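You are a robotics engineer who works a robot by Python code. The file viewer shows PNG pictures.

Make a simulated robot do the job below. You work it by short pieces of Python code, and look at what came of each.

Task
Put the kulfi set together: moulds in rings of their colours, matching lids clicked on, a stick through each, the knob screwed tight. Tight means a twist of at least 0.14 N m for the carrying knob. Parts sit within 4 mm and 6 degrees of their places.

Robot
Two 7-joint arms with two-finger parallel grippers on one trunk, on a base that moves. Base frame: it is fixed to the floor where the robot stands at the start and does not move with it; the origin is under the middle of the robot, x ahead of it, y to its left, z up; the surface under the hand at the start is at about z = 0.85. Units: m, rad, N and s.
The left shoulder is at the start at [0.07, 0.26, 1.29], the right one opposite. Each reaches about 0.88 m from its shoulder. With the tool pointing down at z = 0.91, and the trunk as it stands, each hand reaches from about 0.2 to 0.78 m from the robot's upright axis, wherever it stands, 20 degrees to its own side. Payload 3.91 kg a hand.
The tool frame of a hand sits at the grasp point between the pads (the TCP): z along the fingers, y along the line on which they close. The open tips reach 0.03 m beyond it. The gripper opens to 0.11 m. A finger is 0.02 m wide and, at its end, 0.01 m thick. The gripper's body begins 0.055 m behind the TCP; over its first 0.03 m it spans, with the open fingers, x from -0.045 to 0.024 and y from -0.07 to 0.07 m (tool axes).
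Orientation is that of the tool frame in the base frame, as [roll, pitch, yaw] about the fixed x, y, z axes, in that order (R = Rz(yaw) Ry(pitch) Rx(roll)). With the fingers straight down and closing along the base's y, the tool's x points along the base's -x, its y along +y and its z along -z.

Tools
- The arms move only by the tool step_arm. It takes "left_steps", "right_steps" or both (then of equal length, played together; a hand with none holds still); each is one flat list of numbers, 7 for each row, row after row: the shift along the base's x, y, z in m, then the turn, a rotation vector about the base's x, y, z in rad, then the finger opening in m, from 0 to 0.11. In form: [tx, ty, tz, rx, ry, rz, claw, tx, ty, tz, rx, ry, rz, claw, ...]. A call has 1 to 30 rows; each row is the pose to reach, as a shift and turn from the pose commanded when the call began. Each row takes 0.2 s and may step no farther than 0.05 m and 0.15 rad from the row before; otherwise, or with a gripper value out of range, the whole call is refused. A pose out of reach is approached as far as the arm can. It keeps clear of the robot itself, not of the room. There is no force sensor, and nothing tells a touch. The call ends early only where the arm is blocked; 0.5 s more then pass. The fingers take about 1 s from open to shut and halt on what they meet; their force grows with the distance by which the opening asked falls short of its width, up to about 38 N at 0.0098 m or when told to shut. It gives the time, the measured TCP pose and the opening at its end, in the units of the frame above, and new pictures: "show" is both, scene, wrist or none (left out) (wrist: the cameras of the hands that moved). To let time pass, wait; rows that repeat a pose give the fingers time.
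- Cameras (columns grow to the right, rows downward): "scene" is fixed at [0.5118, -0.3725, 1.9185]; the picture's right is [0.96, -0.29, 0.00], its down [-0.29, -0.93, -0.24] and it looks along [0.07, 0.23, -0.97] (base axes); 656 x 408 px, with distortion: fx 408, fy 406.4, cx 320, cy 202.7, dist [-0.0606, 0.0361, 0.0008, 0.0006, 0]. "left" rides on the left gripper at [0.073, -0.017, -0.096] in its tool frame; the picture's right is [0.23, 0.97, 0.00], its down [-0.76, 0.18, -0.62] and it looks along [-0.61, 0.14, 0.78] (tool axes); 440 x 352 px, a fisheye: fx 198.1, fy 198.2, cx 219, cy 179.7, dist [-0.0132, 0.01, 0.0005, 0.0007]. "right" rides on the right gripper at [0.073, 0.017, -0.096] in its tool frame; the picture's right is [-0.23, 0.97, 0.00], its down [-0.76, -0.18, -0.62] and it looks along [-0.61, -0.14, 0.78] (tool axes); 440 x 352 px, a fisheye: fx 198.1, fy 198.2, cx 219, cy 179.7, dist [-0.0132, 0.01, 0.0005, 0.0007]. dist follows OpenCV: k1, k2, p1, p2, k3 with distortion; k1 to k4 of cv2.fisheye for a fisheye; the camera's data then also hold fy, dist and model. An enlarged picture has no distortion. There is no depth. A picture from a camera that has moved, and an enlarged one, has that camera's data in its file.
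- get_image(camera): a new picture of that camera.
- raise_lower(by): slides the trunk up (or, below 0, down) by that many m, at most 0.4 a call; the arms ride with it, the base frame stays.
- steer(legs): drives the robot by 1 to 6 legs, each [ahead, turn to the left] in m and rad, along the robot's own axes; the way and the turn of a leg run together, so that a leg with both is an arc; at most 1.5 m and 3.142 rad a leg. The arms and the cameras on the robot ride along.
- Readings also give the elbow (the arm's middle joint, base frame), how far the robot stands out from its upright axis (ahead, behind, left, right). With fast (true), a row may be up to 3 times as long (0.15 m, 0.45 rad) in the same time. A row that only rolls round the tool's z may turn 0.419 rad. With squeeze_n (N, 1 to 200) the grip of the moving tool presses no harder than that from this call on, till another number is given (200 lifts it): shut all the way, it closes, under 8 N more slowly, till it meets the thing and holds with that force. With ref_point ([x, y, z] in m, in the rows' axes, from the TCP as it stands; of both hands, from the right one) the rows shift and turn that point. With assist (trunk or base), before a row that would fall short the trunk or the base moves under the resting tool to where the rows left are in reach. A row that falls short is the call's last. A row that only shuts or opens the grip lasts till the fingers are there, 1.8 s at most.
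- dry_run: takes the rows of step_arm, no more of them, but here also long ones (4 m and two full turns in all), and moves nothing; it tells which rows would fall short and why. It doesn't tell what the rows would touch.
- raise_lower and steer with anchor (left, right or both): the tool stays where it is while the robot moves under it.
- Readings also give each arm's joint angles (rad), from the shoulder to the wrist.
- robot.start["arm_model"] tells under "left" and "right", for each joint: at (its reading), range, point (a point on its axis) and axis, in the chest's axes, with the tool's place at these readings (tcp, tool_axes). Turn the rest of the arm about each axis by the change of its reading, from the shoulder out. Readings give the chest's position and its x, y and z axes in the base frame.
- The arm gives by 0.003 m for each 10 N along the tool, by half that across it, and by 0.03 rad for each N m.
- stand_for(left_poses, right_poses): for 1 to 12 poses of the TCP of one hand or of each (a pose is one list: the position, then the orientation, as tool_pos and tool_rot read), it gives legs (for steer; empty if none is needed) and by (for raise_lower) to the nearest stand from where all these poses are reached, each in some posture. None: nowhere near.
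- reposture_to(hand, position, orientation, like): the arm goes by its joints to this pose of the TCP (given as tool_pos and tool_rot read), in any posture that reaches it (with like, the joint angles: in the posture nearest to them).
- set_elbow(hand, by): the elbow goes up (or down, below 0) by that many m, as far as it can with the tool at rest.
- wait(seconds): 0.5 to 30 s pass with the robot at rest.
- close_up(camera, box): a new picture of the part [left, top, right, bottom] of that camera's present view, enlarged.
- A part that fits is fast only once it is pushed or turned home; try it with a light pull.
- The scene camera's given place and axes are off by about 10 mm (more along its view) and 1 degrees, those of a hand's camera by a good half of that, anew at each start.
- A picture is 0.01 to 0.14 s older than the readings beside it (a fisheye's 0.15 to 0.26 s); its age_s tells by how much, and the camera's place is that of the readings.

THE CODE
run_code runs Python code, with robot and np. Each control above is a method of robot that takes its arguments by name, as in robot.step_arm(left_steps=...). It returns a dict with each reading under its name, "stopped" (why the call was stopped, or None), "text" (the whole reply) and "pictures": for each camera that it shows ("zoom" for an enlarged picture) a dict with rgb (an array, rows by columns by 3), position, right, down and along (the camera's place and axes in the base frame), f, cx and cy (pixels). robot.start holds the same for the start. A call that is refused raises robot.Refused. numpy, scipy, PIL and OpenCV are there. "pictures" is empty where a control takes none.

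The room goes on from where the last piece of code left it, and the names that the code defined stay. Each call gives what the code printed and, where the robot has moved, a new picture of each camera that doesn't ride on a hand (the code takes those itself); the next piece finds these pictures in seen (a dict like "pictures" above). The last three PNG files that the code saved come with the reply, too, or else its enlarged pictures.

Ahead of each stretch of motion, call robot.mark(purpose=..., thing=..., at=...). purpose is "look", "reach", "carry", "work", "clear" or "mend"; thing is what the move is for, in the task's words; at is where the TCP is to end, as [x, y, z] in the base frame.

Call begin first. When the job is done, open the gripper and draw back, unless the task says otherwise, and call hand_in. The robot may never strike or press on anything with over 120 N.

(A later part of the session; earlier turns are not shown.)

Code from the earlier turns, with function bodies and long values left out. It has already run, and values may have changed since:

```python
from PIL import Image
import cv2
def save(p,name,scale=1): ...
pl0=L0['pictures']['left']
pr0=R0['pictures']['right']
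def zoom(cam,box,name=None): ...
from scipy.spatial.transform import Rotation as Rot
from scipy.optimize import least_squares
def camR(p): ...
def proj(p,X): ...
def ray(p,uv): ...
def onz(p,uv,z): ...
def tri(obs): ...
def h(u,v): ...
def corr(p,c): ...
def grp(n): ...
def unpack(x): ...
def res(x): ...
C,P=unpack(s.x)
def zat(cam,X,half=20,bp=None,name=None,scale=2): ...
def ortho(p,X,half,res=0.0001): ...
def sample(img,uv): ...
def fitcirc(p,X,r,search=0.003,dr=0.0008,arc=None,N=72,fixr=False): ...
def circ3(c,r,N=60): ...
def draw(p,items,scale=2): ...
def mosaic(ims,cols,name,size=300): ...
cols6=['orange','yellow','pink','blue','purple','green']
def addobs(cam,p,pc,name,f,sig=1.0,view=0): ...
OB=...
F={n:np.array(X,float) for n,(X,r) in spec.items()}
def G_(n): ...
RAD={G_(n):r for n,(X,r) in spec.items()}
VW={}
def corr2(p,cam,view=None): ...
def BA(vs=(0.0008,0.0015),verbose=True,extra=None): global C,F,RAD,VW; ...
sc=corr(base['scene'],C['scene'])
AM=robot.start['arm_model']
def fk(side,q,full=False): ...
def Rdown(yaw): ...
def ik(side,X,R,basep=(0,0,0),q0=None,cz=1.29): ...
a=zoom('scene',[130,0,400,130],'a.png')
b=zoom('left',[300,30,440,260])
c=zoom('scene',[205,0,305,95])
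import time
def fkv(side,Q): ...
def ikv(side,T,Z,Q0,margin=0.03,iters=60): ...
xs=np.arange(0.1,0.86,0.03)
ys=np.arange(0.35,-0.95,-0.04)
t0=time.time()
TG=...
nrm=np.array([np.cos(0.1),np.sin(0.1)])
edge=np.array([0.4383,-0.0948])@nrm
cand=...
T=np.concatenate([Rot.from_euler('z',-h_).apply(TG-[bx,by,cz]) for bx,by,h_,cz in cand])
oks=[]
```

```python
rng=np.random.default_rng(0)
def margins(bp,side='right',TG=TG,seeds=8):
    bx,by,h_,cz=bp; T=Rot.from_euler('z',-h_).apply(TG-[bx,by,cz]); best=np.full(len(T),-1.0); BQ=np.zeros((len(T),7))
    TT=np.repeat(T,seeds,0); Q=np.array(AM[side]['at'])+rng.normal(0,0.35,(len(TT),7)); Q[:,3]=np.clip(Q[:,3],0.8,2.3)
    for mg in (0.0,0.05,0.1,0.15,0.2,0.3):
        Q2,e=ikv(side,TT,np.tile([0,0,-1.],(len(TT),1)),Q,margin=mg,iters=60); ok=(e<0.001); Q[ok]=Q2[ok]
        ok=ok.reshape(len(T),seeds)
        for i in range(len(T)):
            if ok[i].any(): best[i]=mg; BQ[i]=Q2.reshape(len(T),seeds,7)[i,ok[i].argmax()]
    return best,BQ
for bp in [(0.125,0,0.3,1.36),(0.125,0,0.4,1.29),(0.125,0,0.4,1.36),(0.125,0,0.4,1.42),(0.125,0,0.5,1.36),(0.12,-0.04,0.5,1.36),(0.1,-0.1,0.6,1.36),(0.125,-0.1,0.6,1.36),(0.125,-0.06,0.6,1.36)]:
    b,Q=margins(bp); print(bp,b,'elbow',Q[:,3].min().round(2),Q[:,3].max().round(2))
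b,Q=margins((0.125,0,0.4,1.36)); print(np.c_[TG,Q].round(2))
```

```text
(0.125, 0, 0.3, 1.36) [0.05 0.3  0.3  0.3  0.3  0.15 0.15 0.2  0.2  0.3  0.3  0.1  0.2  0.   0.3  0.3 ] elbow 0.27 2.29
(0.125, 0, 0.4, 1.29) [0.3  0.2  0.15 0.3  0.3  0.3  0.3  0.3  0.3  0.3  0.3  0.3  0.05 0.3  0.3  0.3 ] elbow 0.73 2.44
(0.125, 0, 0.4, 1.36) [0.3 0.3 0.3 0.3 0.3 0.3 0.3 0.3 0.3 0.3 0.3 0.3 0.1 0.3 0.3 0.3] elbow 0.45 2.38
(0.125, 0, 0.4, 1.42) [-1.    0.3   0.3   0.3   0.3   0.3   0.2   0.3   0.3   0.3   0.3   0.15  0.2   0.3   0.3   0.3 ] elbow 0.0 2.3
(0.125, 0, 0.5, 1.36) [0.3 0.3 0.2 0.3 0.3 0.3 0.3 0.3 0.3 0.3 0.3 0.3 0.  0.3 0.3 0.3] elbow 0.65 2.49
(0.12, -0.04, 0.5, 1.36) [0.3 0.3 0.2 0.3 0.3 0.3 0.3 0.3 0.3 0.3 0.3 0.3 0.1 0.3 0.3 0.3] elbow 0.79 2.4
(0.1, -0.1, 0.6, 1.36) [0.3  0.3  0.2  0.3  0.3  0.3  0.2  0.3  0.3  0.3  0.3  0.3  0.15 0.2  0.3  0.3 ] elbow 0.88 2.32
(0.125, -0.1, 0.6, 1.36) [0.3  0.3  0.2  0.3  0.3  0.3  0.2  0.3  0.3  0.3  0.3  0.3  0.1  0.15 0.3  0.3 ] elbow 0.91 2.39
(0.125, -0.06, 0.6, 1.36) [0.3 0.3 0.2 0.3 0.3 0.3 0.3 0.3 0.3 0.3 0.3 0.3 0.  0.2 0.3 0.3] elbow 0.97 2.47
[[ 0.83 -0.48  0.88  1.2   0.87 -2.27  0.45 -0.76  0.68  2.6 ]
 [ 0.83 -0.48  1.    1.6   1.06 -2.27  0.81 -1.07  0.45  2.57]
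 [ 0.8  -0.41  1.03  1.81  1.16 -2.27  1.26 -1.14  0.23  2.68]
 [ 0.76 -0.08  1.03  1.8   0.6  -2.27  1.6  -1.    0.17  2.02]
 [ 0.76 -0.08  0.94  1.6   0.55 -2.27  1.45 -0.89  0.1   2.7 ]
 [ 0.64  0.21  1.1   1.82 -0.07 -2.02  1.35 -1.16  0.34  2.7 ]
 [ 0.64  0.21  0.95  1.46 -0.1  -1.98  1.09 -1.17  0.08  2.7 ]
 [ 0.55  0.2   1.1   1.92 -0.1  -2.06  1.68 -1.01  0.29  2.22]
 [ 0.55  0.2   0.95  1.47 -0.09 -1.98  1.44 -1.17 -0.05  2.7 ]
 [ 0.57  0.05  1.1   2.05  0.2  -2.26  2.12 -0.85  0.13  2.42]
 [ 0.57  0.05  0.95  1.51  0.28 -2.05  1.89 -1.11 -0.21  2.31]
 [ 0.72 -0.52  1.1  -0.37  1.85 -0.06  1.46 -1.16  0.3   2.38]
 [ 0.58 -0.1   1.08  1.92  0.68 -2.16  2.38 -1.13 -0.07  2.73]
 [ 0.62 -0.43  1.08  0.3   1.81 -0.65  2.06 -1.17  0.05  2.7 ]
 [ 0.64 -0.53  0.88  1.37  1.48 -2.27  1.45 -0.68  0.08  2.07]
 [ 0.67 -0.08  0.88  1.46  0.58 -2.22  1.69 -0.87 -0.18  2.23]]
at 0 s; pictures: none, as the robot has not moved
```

```python
for uv in [(222,114),(95,160),(232,141),(97,190)]: print('track',onz(sc,uv,0.0))
cc=corr(c,C['scene']); aa=corr(a,C['scene'])
print('counter corner',onz(aa,(161,129),0.85),'upstand top',onz(aa,(161,79),0.95),onz(aa,(161,79),0.93))
BP=(0.107,0.023,0.42,1.33)
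b_,Q=margins(BP); print(b_,Q[:,3].round(2))
def Rtool(az,down_,camup=True):
    z=np.array([np.cos(az)*np.cos(down_),np.sin(az)*np.cos(down_),-np.sin(down_)])
    x=np.array([0,0,1.])-z*z[2]; x/=np.linalg.norm(x)
    if not camup: x=-x
    return Rot.from_matrix(np.c_[x,np.cross(z,x),z])
def w2c(X,bp=BP): return Rot.from_euler('z',-bp[2]).apply(np.array(X)-[bp[0],bp[1],bp[3]])
def c2w(X,bp=BP): return Rot.from_euler('z',bp[2]).apply(np.array(X))+[bp[0],bp[1],bp[3]]
def ikfull(side,X,R,bp=BP,n=30,margin=0.05):
    m=AM[side]; lo,hi=np.array(m['range']).T; lo=lo+margin; hi=hi-margin
    T=w2c(X,bp); Rt=(Rot.from_euler('z',-bp[2])*R).as_matrix(); Q=rng.uniform(lo,hi,(n,7))
    for it in range(120):
        t,Rm,Pp,A=fkv(side,Q)
        e=np.c_[T-t,0.3*Rot.from_matrix(Rt@Rm.transpose(0,2,1)).as_rotvec()]
        J=np.concatenate([np.cross(A,t[:,None]-Pp),0.3*A],2).transpose(0,2,1)
        for k in range(2):
            dq=np.einsum('nji,nj->ni',J,np.linalg.solve(J@J.transpose(0,2,1)+4e-4*np.eye(6),e[...,None])[...,0])
            blk=((Q<=lo+1e-6)&(dq<0))|((Q>=hi-1e-6)&(dq>0)); J=J*(~blk)[:,None,:]
        dq*=np.minimum(1,0.3/(np.abs(dq).max(1,keepdims=True)+1e-9)); Q=np.clip(Q+dq,lo,hi)
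    ok=np.linalg.norm(e,axis=1)<0.001
    return Q[ok],Pp[ok]
for X,az,dn in [([0.37,0.27,0.99],-0.45,0.45),([0.38,0.29,1.0],-0.55,0.6),([0.552,0.198,0.91],-0.3,0.6)]:
    Q,Pp=ikfull('left',X,Rtool(az,dn),n=60); print(X,len(Q))
    o=np.argsort(Pp[:,3,2])
    for i in o[::max(1,len(o)//8)]: print(Q[i].round(2),'elbow',c2w(Pp[i,3]).round(2),'wrist',c2w(Pp[i,5]).round(2))
```

```text
track [0.3273 0.6445 0.    ]
track [-0.3457  0.5937  0.    ]
track [0.3399 0.4852 0.    ]
track [-0.3631  0.4354  0.    ]
counter corner [0.3879 0.4452 0.85  ] upstand top [0.4146 0.4321 0.95  ] [0.4125 0.4487 0.93  ]
[0.1 0.2 0.2 0.3 0.3 0.3 0.3 0.3 0.3 0.3 0.3 0.3 0.1 0.3 0.3 0.3] [0.29 0.55 1.14 1.57 1.47 1.43 1.31 1.74 1.58 2.15 1.98 1.32 2.4  1.98 1.38 1.74]
[0.37, 0.27, 0.99] 17
[-0.27  0.16  0.14  2.46 -1.28 -0.57 -2.39] elbow [-0.03  0.32  0.96] wrist [0.22 0.34 1.07]
[-0.28  0.22  0.08  2.46 -1.19 -0.58 -2.4 ] elbow [-0.04  0.34  0.97] wrist [0.22 0.34 1.07]
[-0.2   0.65 -0.46  2.44 -0.48 -0.63 -2.5 ] elbow [-0.05  0.47  1.02] wrist [0.22 0.34 1.07]
[-0.15  0.71 -0.57  2.44 -0.36 -0.63 -2.52] elbow [-0.05  0.5   1.03] wrist [0.22 0.34 1.07]
[ 0.56  0.94 -1.73  2.44  0.52 -0.63 -2.66] elbow [0.06 0.6  1.12] wrist [0.22 0.34 1.07]
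[ 0.57  0.94 -1.74  2.44  0.54 -0.63 -2.66] elbow [0.07 0.6  1.12] wrist [0.22 0.34 1.07]
[ 0.85  0.86 -2.17  2.44  0.84 -0.61 -2.71] elbow [0.13 0.61 1.14] wrist [0.22 0.34 1.07]
[ 0.94  0.81 -2.32  2.45  0.97 -0.6  -2.73] elbow [0.15 0.61 1.15] wrist [0.22 0.34 1.07]
[ 0.96  0.8  -2.36  2.45  1.   -0.6  -2.73] elbow [0.16 0.61 1.15] wrist [0.22 0.34 1.07]
[0.38, 0.29, 1.0] 21
[ 0.08  0.71 -0.44  2.46 -0.94 -0.65 -2.03] elbow [0.01 0.53 1.04] wrist [0.25 0.37 1.11]
[ 0.16  0.82 -0.63  2.46 -0.73 -0.66 -2.06] elbow [0.02 0.56 1.07] wrist [0.25 0.37 1.11]
[ 0.25  0.89 -0.8   2.45 -0.59 -0.67 -2.09] elbow [0.03 0.58 1.09] wrist [0.25 0.37 1.11]
[ 0.65  1.01 -1.44  2.45 -0.13 -0.69 -2.18] elbow [0.07 0.62 1.15] wrist [0.25 0.37 1.11]
[ 0.8   1.01 -1.65  2.45 -0.   -0.69 -2.2 ] elbow [0.09 0.63 1.17] wrist [0.25 0.37 1.11]
[ 1.02  0.98 -1.97  2.45  0.21 -0.69 -2.24] elbow [0.12 0.64 1.2 ] wrist [0.25 0.37 1.11]
[ 1.13  0.94 -2.15  2.45  0.34 -0.68 -2.26] elbow [0.14 0.64 1.21] wrist [0.25 0.37 1.11]
[ 1.19  0.92 -2.26  2.45  0.42 -0.68 -2.28] elbow [0.15 0.64 1.22] wrist [0.25 0.37 1.11]
[ 1.22  0.9  -2.32  2.45  0.46 -0.68 -2.29] elbow [0.16 0.64 1.22] wrist [0.25 0.37 1.11]
[ 1.25  0.88 -2.37  2.45  0.51 -0.68 -2.3 ] elbow [0.17 0.64 1.23] wrist [0.25 0.37 1.11]
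[ 1.29  0.85 -2.44  2.45  0.57 -0.67 -2.31] elbow [0.18 0.64 1.23] wrist [0.25 0.37 1.11]
[0.552, 0.198, 0.91] 28
[ 0.06  0.05 -0.56  1.86 -0.29 -0.89 -2.95] elbow [0.11 0.31 0.95] wrist [0.4  0.24 1.02]
[-0.09 -0.28 -0.18  1.86 -0.46 -0.95  2.95] elbow [0.11 0.19 0.97] wrist [0.4  0.24 1.02]
[-0.11 -0.35 -0.11  1.86 -0.49 -0.97  2.88] elbow [0.11 0.17 0.97] wrist [0.4  0.24 1.02]
[-0.11 -0.35 -0.11  1.86 -0.49 -0.97  2.87] elbow [0.11 0.16 0.97] wrist [0.4  0.24 1.02]
[ 0.49  0.38 -1.25  1.87  0.02 -0.86 -2.42] elbow [0.18 0.46 1.01] wrist [0.4  0.24 1.02]
[ 0.66  0.41 -1.49  1.87  0.11 -0.86 -2.25] elbow [0.22 0.49 1.05] wrist [0.4  0.24 1.02]
[ 0.86  0.41 -1.76  1.87  0.22 -0.88 -2.08] elbow [0.26 0.51 1.09] wrist [0.4  0.24 1.02]
[ 1.19  0.28 -2.24  1.86  0.39 -0.92 -1.73] elbow [0.34 0.5  1.18] wrist [0.4  0.24 1.02]
[ 1.35  0.13 -2.51  1.86  0.48 -0.97 -1.5 ] elbow [0.38 0.47 1.22] wrist [0.4  0.24 1.02]
[ 1.36  0.13 -2.52  1.86  0.49 -0.97 -1.49] elbow [0.38 0.47 1.23] wrist [0.4  0.24 1.02]
at 0 s; pictures: none, as the robot has not moved
```

```python
BP=(0.112,0.024,0.42,1.31)
camT={'left':np.array([0.073,-0.017,-0.096]),'right':np.array([0.073,0.017,-0.096])}
Rt0={s_:Rot.from_euler('xyz',robot.start[s_+'_tool_rot']).as_matrix() for s_ in camT}
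camRt={'left':Rt0['left'].T@camR(pl0),'right':Rt0['right'].T@camR(pr0)}
print(camRt)
Rb=Rot.from_euler('z',BP[2]).as_matrix()
def leftinfo(q):
    t,R,pts,ax=fk('left',q,True); t=c2w(t,BP); R=Rb@R; pts=c2w(pts,BP)
    cp=t+R@camT['left']; Rc=R@camRt['left']
    return t,R,pts,cp,Rc
def f(q):
    t,R,pts,cp,Rc=leftinfo(q); v=(np.array([0.60,0.13,0.955])-cp)@Rc; v/=np.linalg.norm(v)
    lo,hi=np.array(AM['left']['range']).T
    return np.r_[(v[0]-0.0)*10,(v[1]+0.28)*10,(cp[2]-1.06)*20,(t[0]-0.365)*60,(t[1]-0.28)*30,(pts[3,1]-0.35)*15,np.maximum(0,q-hi+0.15)*20,np.maximum(0,lo+0.15-q)*20,(q[6]-2.74)*0.3]
s=least_squares(f,[-0.27,0.16,0.14,2.3,-1.0,-0.57,2.7]); qpark=s.x
t,R,pts,cp,Rc=leftinfo(qpark); print(qpark,s.fun.round(2)); print('tcp',t,'axes',R.T,'cam',cp,'elbow',pts[3],'wrist',pts[5])
for a_ in np.linspace(0,1,9):
    q=np.array(AM['left']['at'])*(1-a_)+qpark*a_; t_,R_,p_,_=fk('left',q,True); print(round(a_,2),(t_+[0,0,1.29]).round(2),(p_[3]+[0,0,1.29]).round(2),(p_[5]+[0,0,1.29]).round(2))
for h_ in np.linspace(0,1,4):
    bp=(BP[0]*h_,BP[1]*h_**2,BP[2]*h_,1.31); t_,R_,p_,_=fk('left',qpark,True); print(c2w(t_,bp).round(2),c2w(p_[3],bp).round(2),c2w(p_[5],bp).round(2))
```

```text
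{'left': array([[ 0.2253, -0.7618, -0.6075],
       [ 0.9742,  0.1766,  0.1398],
       [ 0.0007, -0.6233,  0.782 ]]), 'right': array([[-0.2265, -0.7621, -0.6066],
       [ 0.9739, -0.1769, -0.1414],
       [ 0.0005, -0.6229,  0.7823]])}
[-0.296   0.2523  0.1918  2.1932 -1.1553  0.1931  2.74  ] [-0. -0. -0.  0.  0. -0.  0.  0.  0.  0.  0.  0.  0.  0.  0.  0.  0.  0.  0.  0.  0.]
tcp [0.365  0.28   1.0036] axes [[-0.5235 -0.5389  0.66  ]
 [-0.4135 -0.5166 -0.7498]
 [ 0.745  -0.6654  0.0476]] cam [0.2623 0.3133 1.06  ] elbow [-0.0419  0.35    0.9521] wrist [0.2235 0.4064 0.9945]
0.0 [0.57 0.13 1.18] [0.41 0.31 1.44] [0.57 0.13 1.37]
0.12 [0.51 0.05 1.1 ] [0.44 0.31 1.35] [0.55 0.09 1.28]
0.25 [ 0.44 -0.02  1.07] [0.44 0.31 1.25] [0.52 0.07 1.22]
0.38 [ 0.39 -0.05  1.06] [0.42 0.32 1.15] [0.49 0.07 1.17]
0.5 [ 0.36 -0.07  1.07] [0.37 0.32 1.06] [0.46 0.09 1.13]
0.62 [ 0.36 -0.05  1.08] [0.29 0.33 0.99] [0.43 0.13 1.09]
0.75 [ 0.37 -0.01  1.06] [0.2  0.34 0.94] [0.39 0.18 1.04]
0.88 [0.36 0.05 1.03] [0.1  0.35 0.92] [0.33 0.24 1.  ]
1.0 [0.34 0.13 0.98] [-0.01  0.36  0.93] [0.26 0.3  0.97]
[0.34 0.13 1.  ] [-0.01  0.36  0.95] [0.26 0.3  0.99]
[0.35 0.18 1.  ] [-0.02  0.36  0.95] [0.25 0.34 0.99]
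[0.36 0.23 1.  ] [-0.03  0.35  0.95] [0.24 0.37 0.99]
[0.36 0.28 1.  ] [-0.04  0.35  0.95] [0.22 0.41 0.99]
at 0 s; pictures: none, as the robot has not moved
```

```python
BP=(0.112,0.024,0.42,1.29)
s=least_squares(f,qpark); qpark=s.x
t_,R_=fk('left',qpark); pos=(t_+[0,0,1.29]); eul=Rot.from_matrix(R_).as_euler('xyz')
print(qpark,pos,eul,leftinfo(qpark)[0])
robot.mark(purpose='clear',thing='stand with the rings',at=pos.tolist())
try:
    r=robot.reposture_to(hand='left',position=pos.tolist(),orientation=eul.tolist(),like=qpark.tolist()); print(r['text'])
except robot.Refused as e: print('refused',e)
```

```text
[-0.2452  0.2254  0.264   2.2774 -1.2614  0.1553  2.74  ] [0.3354 0.1306 1.0064] [-1.5506 -0.5998 -2.7578] [0.365  0.28   1.0064]
time: 4.8
left_tool_pos: [0.3364, 0.1306, 1.0067]
left_tool_rot: [-1.548, -0.597, -2.763]
left_opening: 0.1099
left_joint angles: [-0.199, 0.785, -0.407, 2.281, -0.408, 0.175, 2.756]
left_elbow: [0.0422, 0.5176, 1.0109]
right_tool_pos: [0.5001, -0.3445, 1.1888]
right_tool_rot: [3.141, 0.0, 3.141]
right_opening: 0.1099
right_joint angles: [2.224, 0.752, -2.035, 1.833, -1.461, 0.449, 2.567]
right_elbow: [0.3124, -0.4989, 1.4561]
trunk travel left (down, up): [-0.8, 0.14]
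robot x, y, heading: [-0.0007, 0.0044, 0.003]
stands out: [0.553, 0.284, 0.6, 0.578]
chest position: [0.0013, -0.0009, 1.291]
chest axes: [[1.0, 0.0, -0.0002], [0.0, 1.0, 0.0], [0.0002, 0.0, 1.0]]
at 5 s; pictures: scene
```

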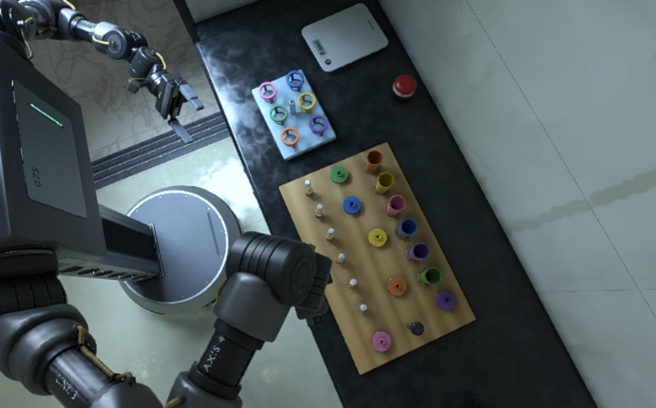

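```python
L1=robot.get_image(camera='left'); pl1=L1['pictures']['left']; save(pl1,'a.png',2)
print({k:v for k,v in pl1.items() if k!='rgb'})
Rt=Rot.from_euler('xyz',r['left_tool_rot']).as_matrix()
print(Rt.T@(pl1['position']-r['left_tool_pos']), Rot.from_matrix((Rt@camRt['left']).T@camR(pl1)).as_rotvec())
print(L1.keys())
q=zat('left',np.array([0.6,0.13,0.9]),55,bp=pl1,name='b.png')
```

```text
{'position': array([0.253 , 0.2009, 1.0601]), 'right': array([-0.6749, -0.2931, -0.6773]), 'down': array([ 0.2551,  0.7685, -0.5867]), 'along': array([ 0.6924, -0.5688, -0.4439]), 'f': 198.1, 'cx': 219.0, 'cy': 179.7, 'fy': 198.2, 'dist': array([-0.0132,  0.01  ,  0.0005,  0.0007]), 'model': 'fisheye', 'age_s': 0.198}
[ 0.0726 -0.0174 -0.0958] [-0.0009  0.0015 -0.0017]
dict_keys(['stopped', 'text', 'taken', 'pictures'])
at 5 s; pictures: a.png, b.png
```

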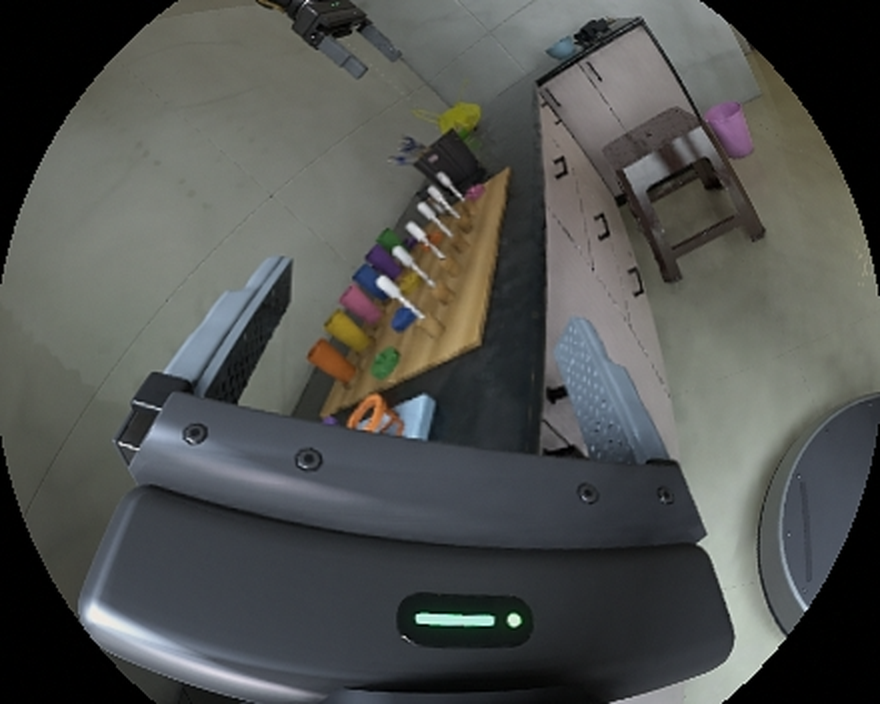

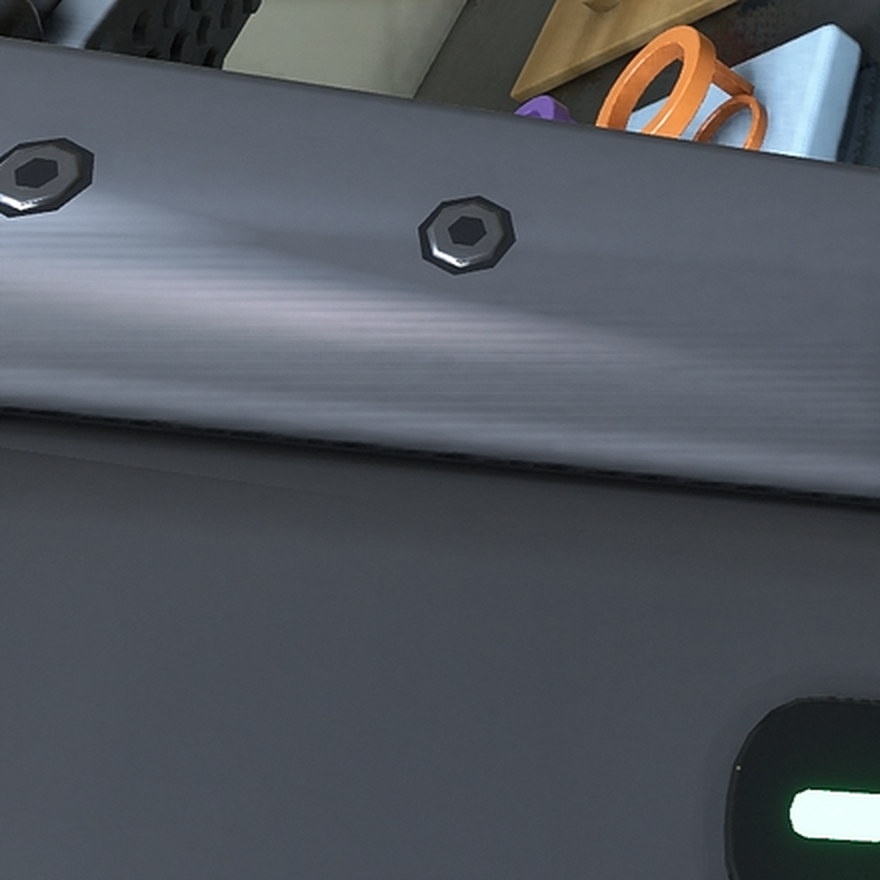

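```python
ZL={}
ZL['st1']=zat('left',F['st1']-[0,0,0.05],26,bp=pl1,name='a.png')
ZL['lid_green']=zat('left',F['lid_green'],20,bp=pl1,name='b.png')
ZL['m_orange']=zat('left',F['m_orange']-[0,-0.0,0.035],24,bp=pl1,name='c.png')
for k,p in ZL.items(): print(k,p['f'],p['cx'],p['cy'],proj(corr(p,C['left']),F[k])*2)
```

```text
st1 1621.6 313.7 429.2 [[183.8833 211.2254]]
lid_green 1641.4 431.3 200.0 [[438.3212 432.9273]]
m_orange 1641.4 652.3 199.4 [[292.4794 324.8794]]
at 5 s; pictures: a.png, b.png, c.png
```

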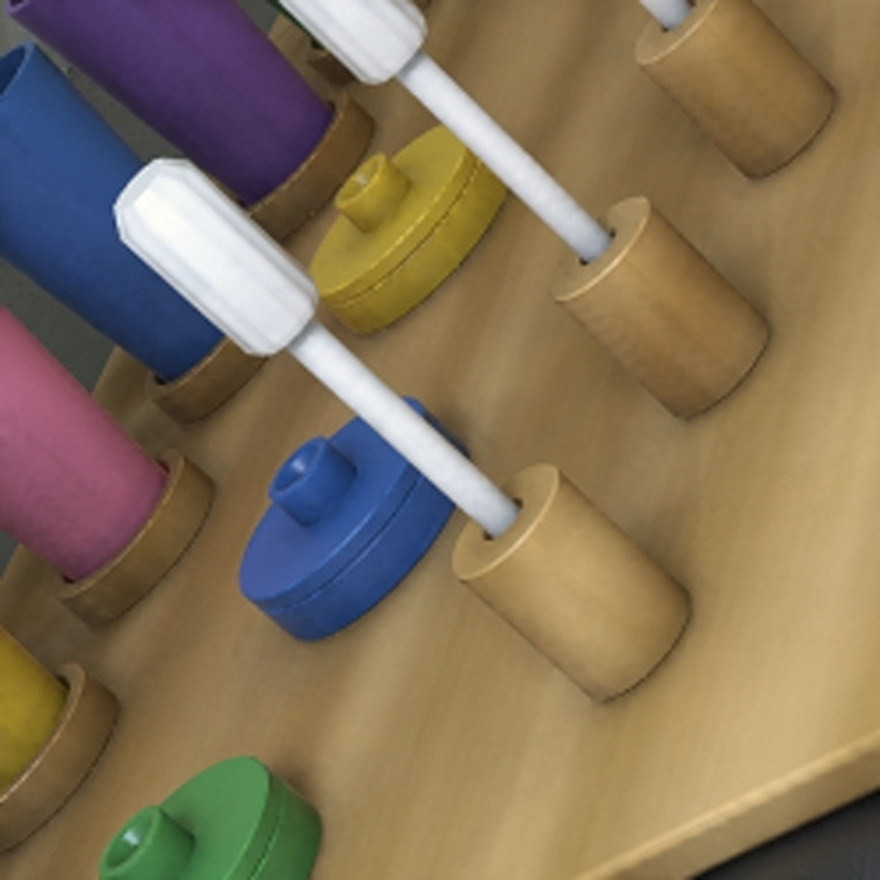

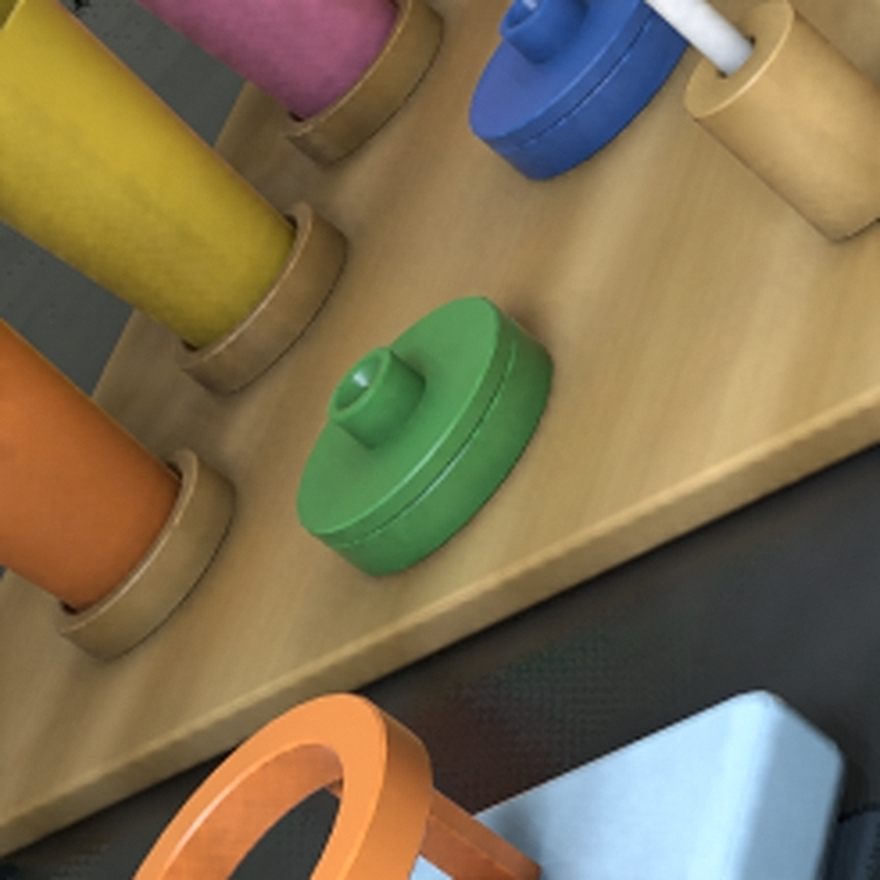

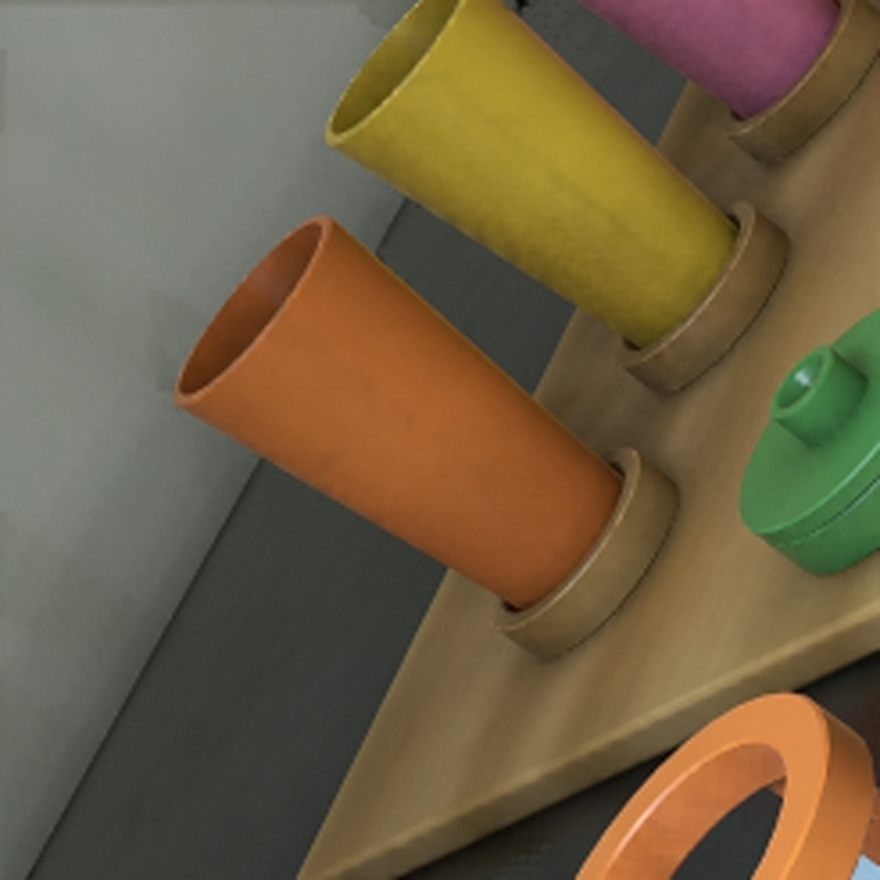

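```python
def add_view(cam,view,items,show=None,search=0.002):
    ims=[]
    for n,p,uv in items:
        pc=corr2(p,cam,view); X=F[n].copy() if uv is None else onz(pc,uv,F[n][2])
        k=(F[n]-pc['position'])[2]
        f=fitcirc(pc,X,RAD[G_(n)]*np.linalg.norm(X-pc['position'])/np.linalg.norm(F[n]-pc['position']),search=search,dr=0.0004)
        print(n,((f['c']-F[n])*1000).round(1),round(f['r']*1000,2),round(f['rms'],2),round(f['inl'],2))
        addobs(cam,p,pc,n,f,view=view); ims.append(draw(pc,[(circ3(f['c'],f['r'],40),(255,0,0))]))
    if show: mosaic(ims,min(3,len(ims)),show,480)
ZL['lid_blue']=ZL['st1']
add_view('left',1,[('lid_green',ZL['lid_green'],h(399,414)),('m_orange',ZL['m_orange'],h(254,311)),('lid_blue',ZL['st1'],h(335,500))],show='a.png',search=0.004)
```

```text
lid_green [ 18.7 -10.5   0. ] 24.87 0.62 0.61
m_orange [ 33.  -16.2   0. ] 19.62 0.64 0.58
lid_blue [ 19.2 -13.1   0. ] 24.87 0.76 0.33
at 5 s; pictures: a.png
```

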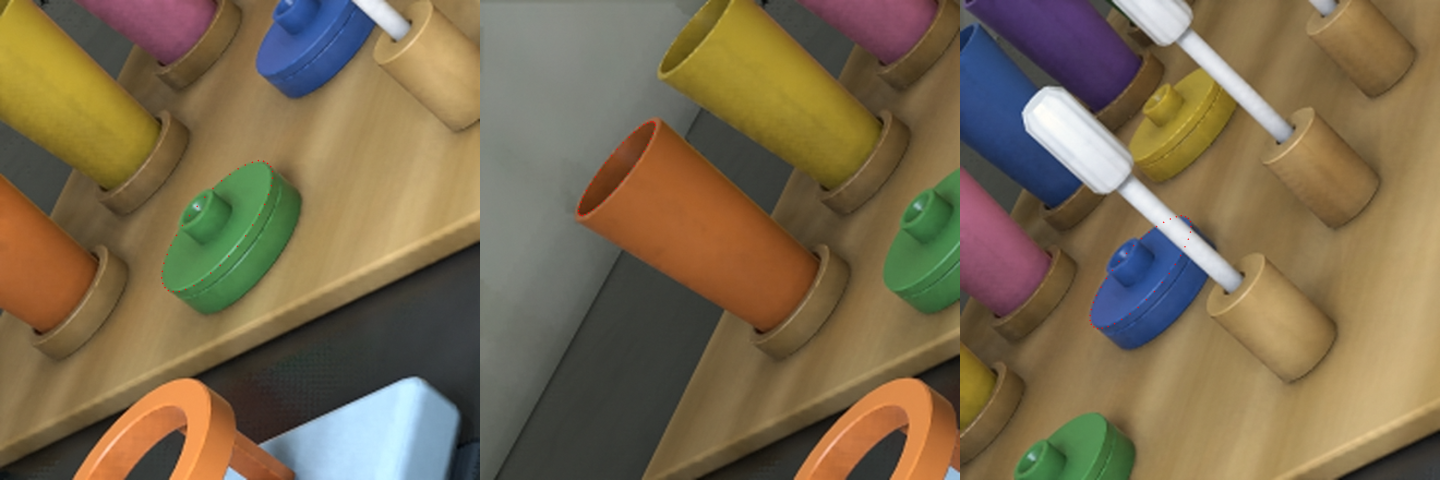

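```python
OB.pop()
OB[-1]['sig']=OB[-2]['sig']=2.0
OB.append(dict(cam='left',p={k:v for k,v in ZL['st1'].items() if k!='rgb'},name='st1',uv=np.array(h(142,185)),ratio=RAD['st']/np.linalg.norm(F['st1']-ZL['st1']['position']),sig=4.0,view=1))
s=BA()
print(F['m_orange'],F['ring_orange'])
robot.mark(purpose='reach',thing='moulds',at=[0.709,-0.086,1.189])
r=robot.steer(legs=[[0.115,0.42]]); print(r['text'])
```

```text
scene [ 0.0036 -0.0028 -0.0073 -0.0122  0.0106 -0.0026] [0.0037 0.0022 0.0065 0.0017 0.0023 0.003 ]
left [-0.0009  0.001  -0.0016 -0.      0.0073  0.0008] [0.0017 0.0021 0.0034 0.0023 0.0023 0.0027]
right [ 0.0039  0.0019 -0.0054 -0.0012  0.0054 -0.0029] [0.0026 0.0022 0.0034 0.0021 0.0025 0.0029]
rms 0.453760112319574 [('scene', 0, 'ring_purple', np.float64(0.8)), ('right', 0, 'ring_purple', np.float64(0.8)), ('scene', 0, 'm_yellow', np.float64(0.8)), ('scene', 0, 'lid_purple', np.float64(0.7))]
{'lid': (np.float64(0.8707), np.float64(0.0029), np.float64(23.8)), 'm': (np.float64(0.9378), np.float64(0.0025), np.float64(18.61)), 'ring': (np.float64(0.9088), np.float64(0.0027), np.float64(25.11)), 'ring_stud': (np.float64(0.9339), np.float64(0.0026), np.float64(7.81)), 'st': (np.float64(0.9606), np.float64(0.0024), np.float64(4.84))}
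[ 0.7631 -0.0812  0.9378] [0.573  0.0522 0.9088]
time: 7.2
left_tool_pos: [0.3658, 0.2772, 1.0066]
left_tool_rot: [-1.555, -0.598, -2.334]
left_opening: 0.1099
left_joint angles: [-0.206, 0.785, -0.405, 2.288, -0.405, 0.161, 2.756]
left_elbow: [-0.0591, 0.5124, 1.0149]
right_tool_pos: [0.7071, -0.0898, 1.1873]
right_tool_rot: [3.141, -0.001, -2.728]
right_opening: 0.1099
right_joint angles: [2.224, 0.752, -2.033, 1.833, -1.461, 0.449, 2.566]
right_elbow: [0.5985, -0.3079, 1.4587]
trunk travel left (down, up): [-0.8, 0.14]
robot x, y, heading: [0.1116, 0.0237, 0.41]
stands out: [0.552, 0.284, 0.6, 0.578]
chest position: [0.1129, 0.0215, 1.2904]
chest axes: [[0.9153, 0.4029, 0.0005], [-0.4029, 0.9153, 0.0004], [-0.0003, -0.0006, 1.0]]
at 7 s; pictures: scene
```

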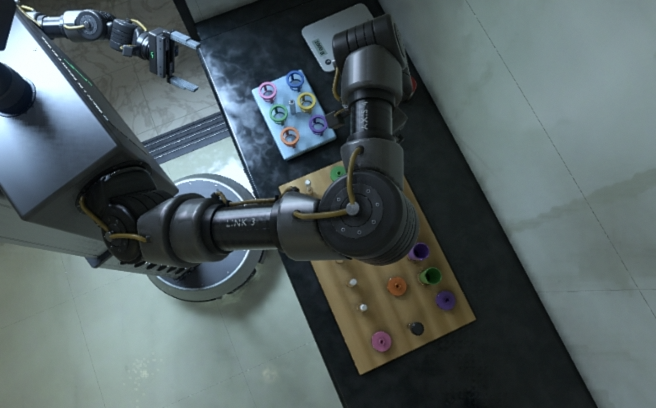

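```python
last=r
pl2=robot.get_image(camera='left')['pictures']['left']; pr2=robot.get_image(camera='right')['pictures']['right']
save(pl2,'a.png',2); save(pr2,'b.png',2)
def camcheck(side,p,r):
    Rt=Rot.from_euler('xyz',r[side+'_tool_rot']).as_matrix()
    print(side,Rt.T@(p['position']-r[side+'_tool_pos']), Rot.from_matrix((Rt@camRt[side]).T@camR(p)).as_rotvec())
camcheck('left',pl2,r); camcheck('right',pr2,r)
q=zat('left',np.array([0.6,0.13,0.9]),55,bp=pl2,name='c.png')
```

```text
left [ 0.0711 -0.018  -0.095 ] [ 0.0022  0.002  -0.0022]
right [ 0.0716  0.0163 -0.0962] [-0.0018  0.0008  0.0015]
at 7 s; pictures: a.png, b.png, c.png
```

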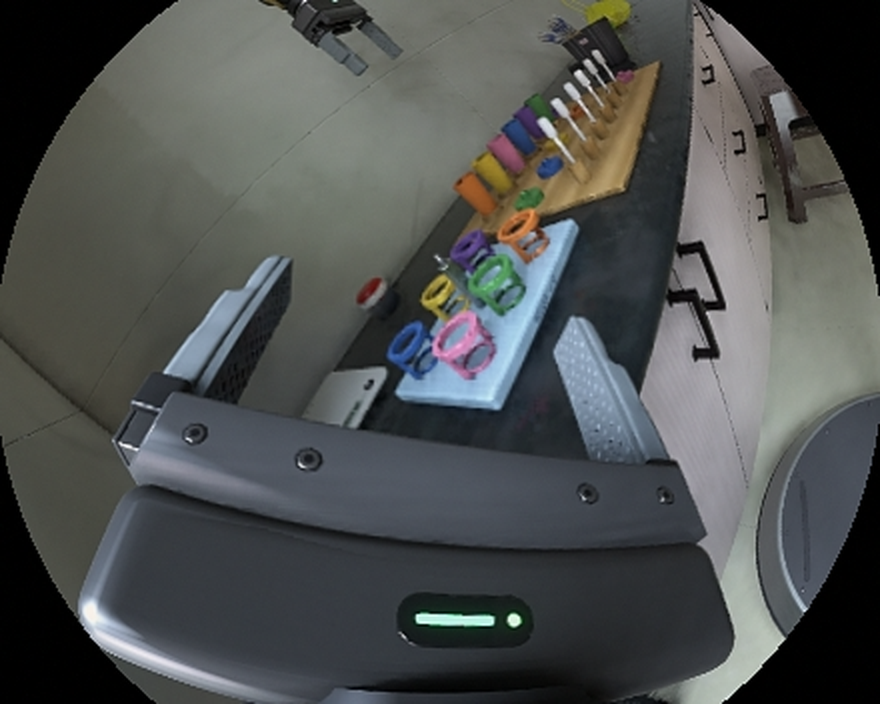

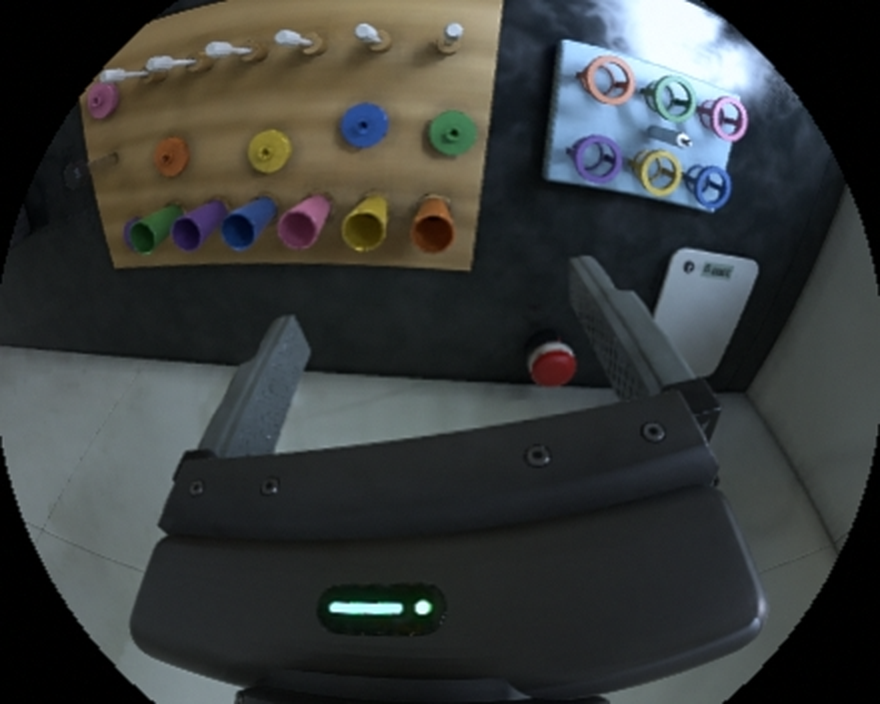

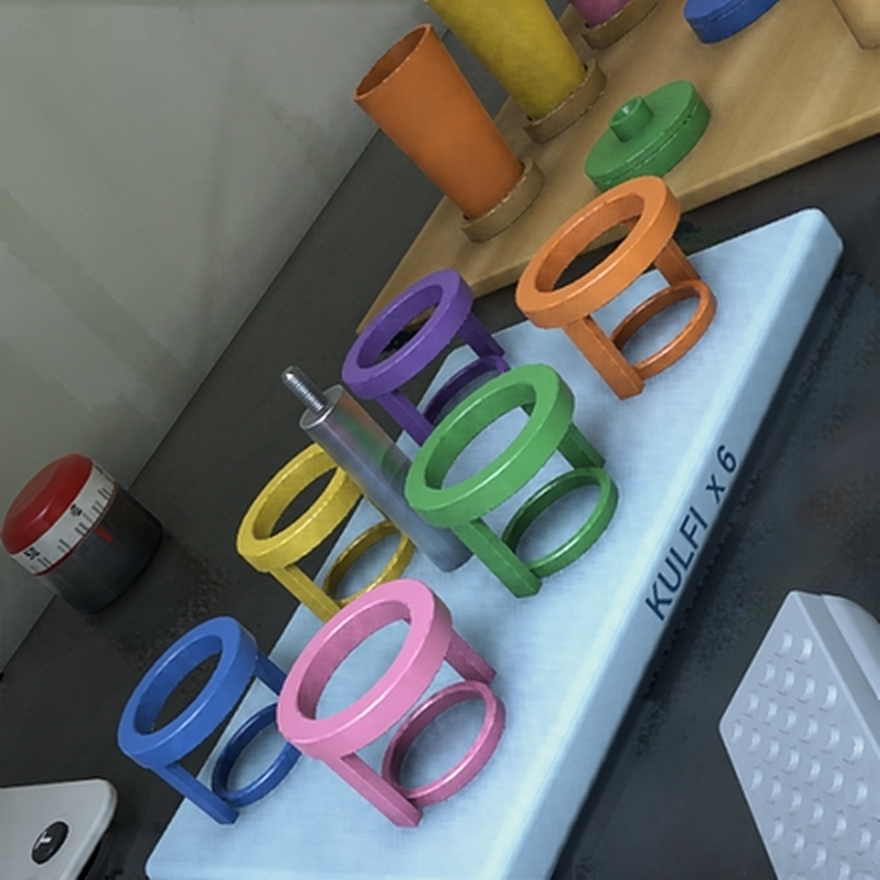

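```python
def zv(cam,bp,view,X,half=20):
    u,v=proj(corr2(bp,cam,view),X)[0]; H,W=bp['rgb'].shape[:2]
    return zoom(cam,[max(0,round(u-half)),max(0,round(v-half)),min(W,round(u+half)),min(H,round(v+half))])
def auto_view(cam,bp,view,ns,search=0.004,show=None,mininl=0.55,quiet=False):
    ims=[];out=[];n0=len(OB)
    for n in ns:
        pc=corr2(bp,cam,view); d=np.linalg.norm(F[n]-pc['position'])
        half=max(18,1.35*198*RAD[G_(n)]/d+3)
        p=zv(cam,bp,view,F[n],half); pc=corr2(p,cam,view)
        f=fitcirc(pc,F[n],RAD[G_(n)],search=search,dr=0.0003)
        good=f['inl']>=mininl
        out.append('%s d=%s r=%.2f inl=%.2f%s'%(n,((f['c']-F[n])[:2]*1000).round(1),f['r']*1000,f['inl'],'' if good else ' (left out)'))
        if good: addobs(cam,p,pc,n,f,view=view)
        if show:
            o=ortho(pc,f['c'],0.03,0.0002)
            for q in circ3([0,0,0],f['r'],24): cv2.circle(o,(int(round(150-q[1]/0.0002)),int(round(150-q[0]/0.0002))),2,(255,0,0),-1)
            ims.append(o)
    if not quiet: print('\n'.join(out))
    if show: mosaic(ims,min(7,len(ims)),show,200)
rings=['ring_'+c for c in cols6]
auto_view('right',pr2,2,rings+['m_'+c for c in cols6]+['lid_green','lid_blue','lid_yellow','lid_orange','st1','st2','ring_stud'],show='a.png',search=0.005)
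auto_view('left',pl2,2,rings+['ring_stud','m_orange','lid_green'],show='b.png',search=0.008)
```

```text
ring_orange d=[-0.6  3.1] r=25.00 inl=0.89
ring_yellow d=[-0.3  3. ] r=24.93 inl=0.82
ring_pink d=[-0.3  3.1] r=25.07 inl=0.93
ring_blue d=[-0.2  3.3] r=25.02 inl=0.89
ring_purple d=[-0.4  3. ] r=25.00 inl=0.78
ring_green d=[-0.5  3.2] r=24.99 inl=0.88
m_orange d=[-0.9  2.8] r=18.57 inl=1.00
m_yellow d=[-1.2  2.8] r=18.58 inl=0.94
m_pink d=[-1.3  3.1] r=18.59 inl=0.94
m_blue d=[-1.5  3.2] r=18.55 inl=0.97
m_purple d=[-1.7  3.5] r=18.55 inl=0.92
m_green d=[-1.8  3.7] r=18.54 inl=0.97
lid_green d=[-0.9  3. ] r=23.65 inl=0.78
lid_blue d=[-1.   3.1] r=23.73 inl=0.79
lid_yellow d=[-1.2  3.4] r=23.69 inl=0.93
lid_orange d=[-1.3  3.9] r=23.78 inl=0.92
st1 d=[-0.8  3.1] r=4.82 inl=0.85
st2 d=[-0.9  3.2] r=4.81 inl=0.92
ring_stud d=[-0.7  2.8] r=7.38 inl=0.79
ring_orange d=[2.2 1.1] r=25.46 inl=0.51 (left out)
ring_yellow d=[2.6 1.5] r=25.47 inl=0.43 (left out)
ring_pink d=[1.9 1.5] r=25.38 inl=0.54 (left out)
ring_blue d=[2.4 1.9] r=25.50 inl=0.58
ring_purple d=[2.9 1. ] r=25.58 inl=0.54 (left out)
ring_green d=[2.1 1.3] r=25.52 inl=0.58
ring_stud d=[3.4 0.7] r=8.05 inl=0.40 (left out)
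m_orange d=[ 5.2 -0.7] r=18.78 inl=0.61
lid_green d=[3.3 0.2] r=24.06 inl=0.67
at 7 s; pictures: a.png, b.png
```

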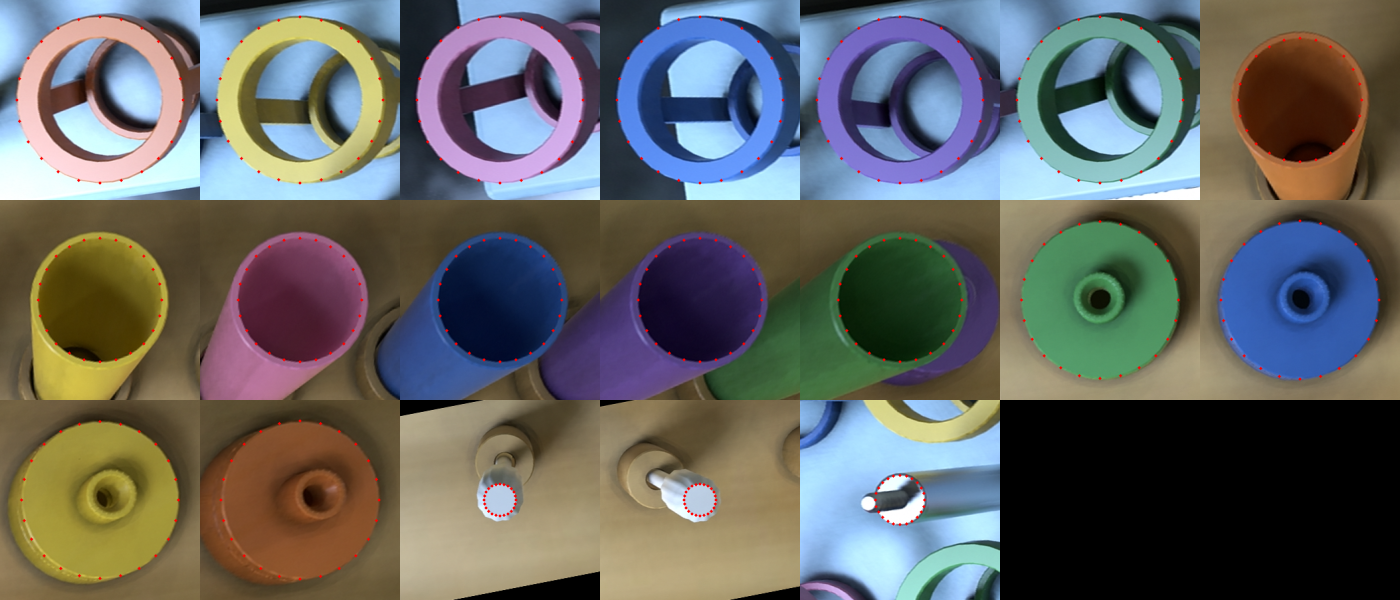

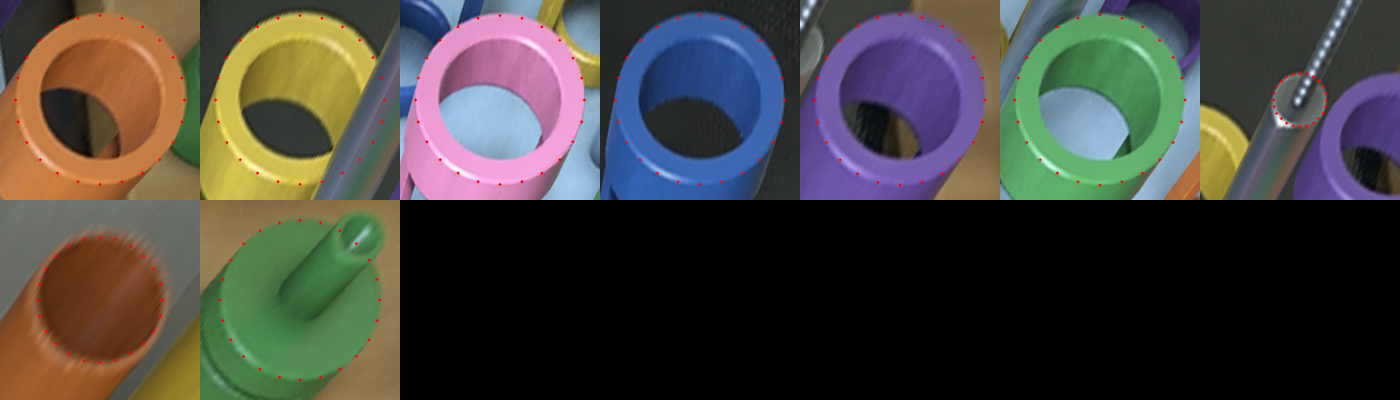

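```python
for o in OB:
    if o['cam']=='left' and o['view']==2: o['sig']=2.5
auto_view('left',pl2,2,['ring_orange','ring_pink','ring_purple'],search=0.008,mininl=0.45,quiet=True)
for o in OB[-3:]: o['sig']=2.5
s=BA(vs=(0.0013,0.002)); print(VW)
camT={'left':np.array([0.0726,-0.0172,-0.0958]),'right':np.array([0.0726,0.0172,-0.0958])}
def toolcam(p,side='right',c=None):
    q=dict(p); q['position']=camT[side]; q['right'],q['down'],q['along']=camRt[side].T
    return corr(q,C[side] if c is None else c)
fa=zoom('right',[110,145,170,205]); fb=zoom('right',[275,115,335,175])
def fingerpts(sg,w=0.055):
    t=np.linspace(0,1,25)[:,None]
    seg=lambda a,b:np.array(a)*(1-t)+np.array(b)*t
    return np.vstack([seg([0.01,sg*w,0.03],[-0.01,sg*w,0.03]),seg([0.01,sg*w,0.03],[0.01,sg*w,-0.02]),seg([-0.01,sg*w,0.03],[-0.01,sg*w,-0.02]),seg([0.01,sg*w,0.03],[0.01,sg*(w+0.01),0.03])])
Image.fromarray(draw(toolcam(fa),[(fingerpts(-1),(255,0,0))])).save('a.png')
Image.fromarray(draw(toolcam(fb),[(fingerpts(1),(255,0,0))])).save('b.png')
```

```text
scene [ 0.0022 -0.0025 -0.0093 -0.0122  0.0098 -0.0038] [0.0034 0.002  0.0049 0.0014 0.0018 0.0021]
left [ 0.0004  0.0002 -0.0037  0.0005  0.008   0.0004] [0.0011 0.0019 0.0028 0.0019 0.0017 0.0021]
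right [ 0.0027  0.0016 -0.0075 -0.0001  0.0059 -0.005 ] [0.0021 0.0022 0.0029 0.0019 0.002  0.0022]
rms 0.48679031698184394 [('right', 2, 'ring_stud', np.float64(1.1)), ('right', 0, 'ring_purple', np.float64(1.0)), ('right', 2, 'ring_purple', np.float64(1.0)), ('scene', 0, 'ring_stud', np.float64(0.9))]
{'lid': (np.float64(0.8714), np.float64(0.0026), np.float64(23.82)), 'm': (np.float64(0.9386), np.float64(0.0024), np.float64(18.63)), 'ring': (np.float64(0.9096), np.float64(0.0025), np.float64(25.12)), 'ring_stud': (np.float64(0.9346), np.float64(0.0024), np.float64(7.7)), 'st': (np.float64(0.9614), np.float64(0.0023), np.float64(4.85))}
{('left', 0): array([-0.0003, -0.0004, -0.0006,  0.0001, -0.0002, -0.0007]), ('left', 1): array([-0.0003,  0.0004,  0.0001, -0.0003, -0.0001,  0.0001]), ('left', 2): array([0.0006, 0.    , 0.0004, 0.0003, 0.001 , 0.0006]), ('right', 0): array([ 0.0007, -0.0003, -0.0002, -0.0007,  0.0006,  0.0009]), ('right', 2): array([-0.0005,  0.0005, -0.0001,  0.0007, -0.0001, -0.0013])}
at 7 s; pictures: a.png, b.png
```

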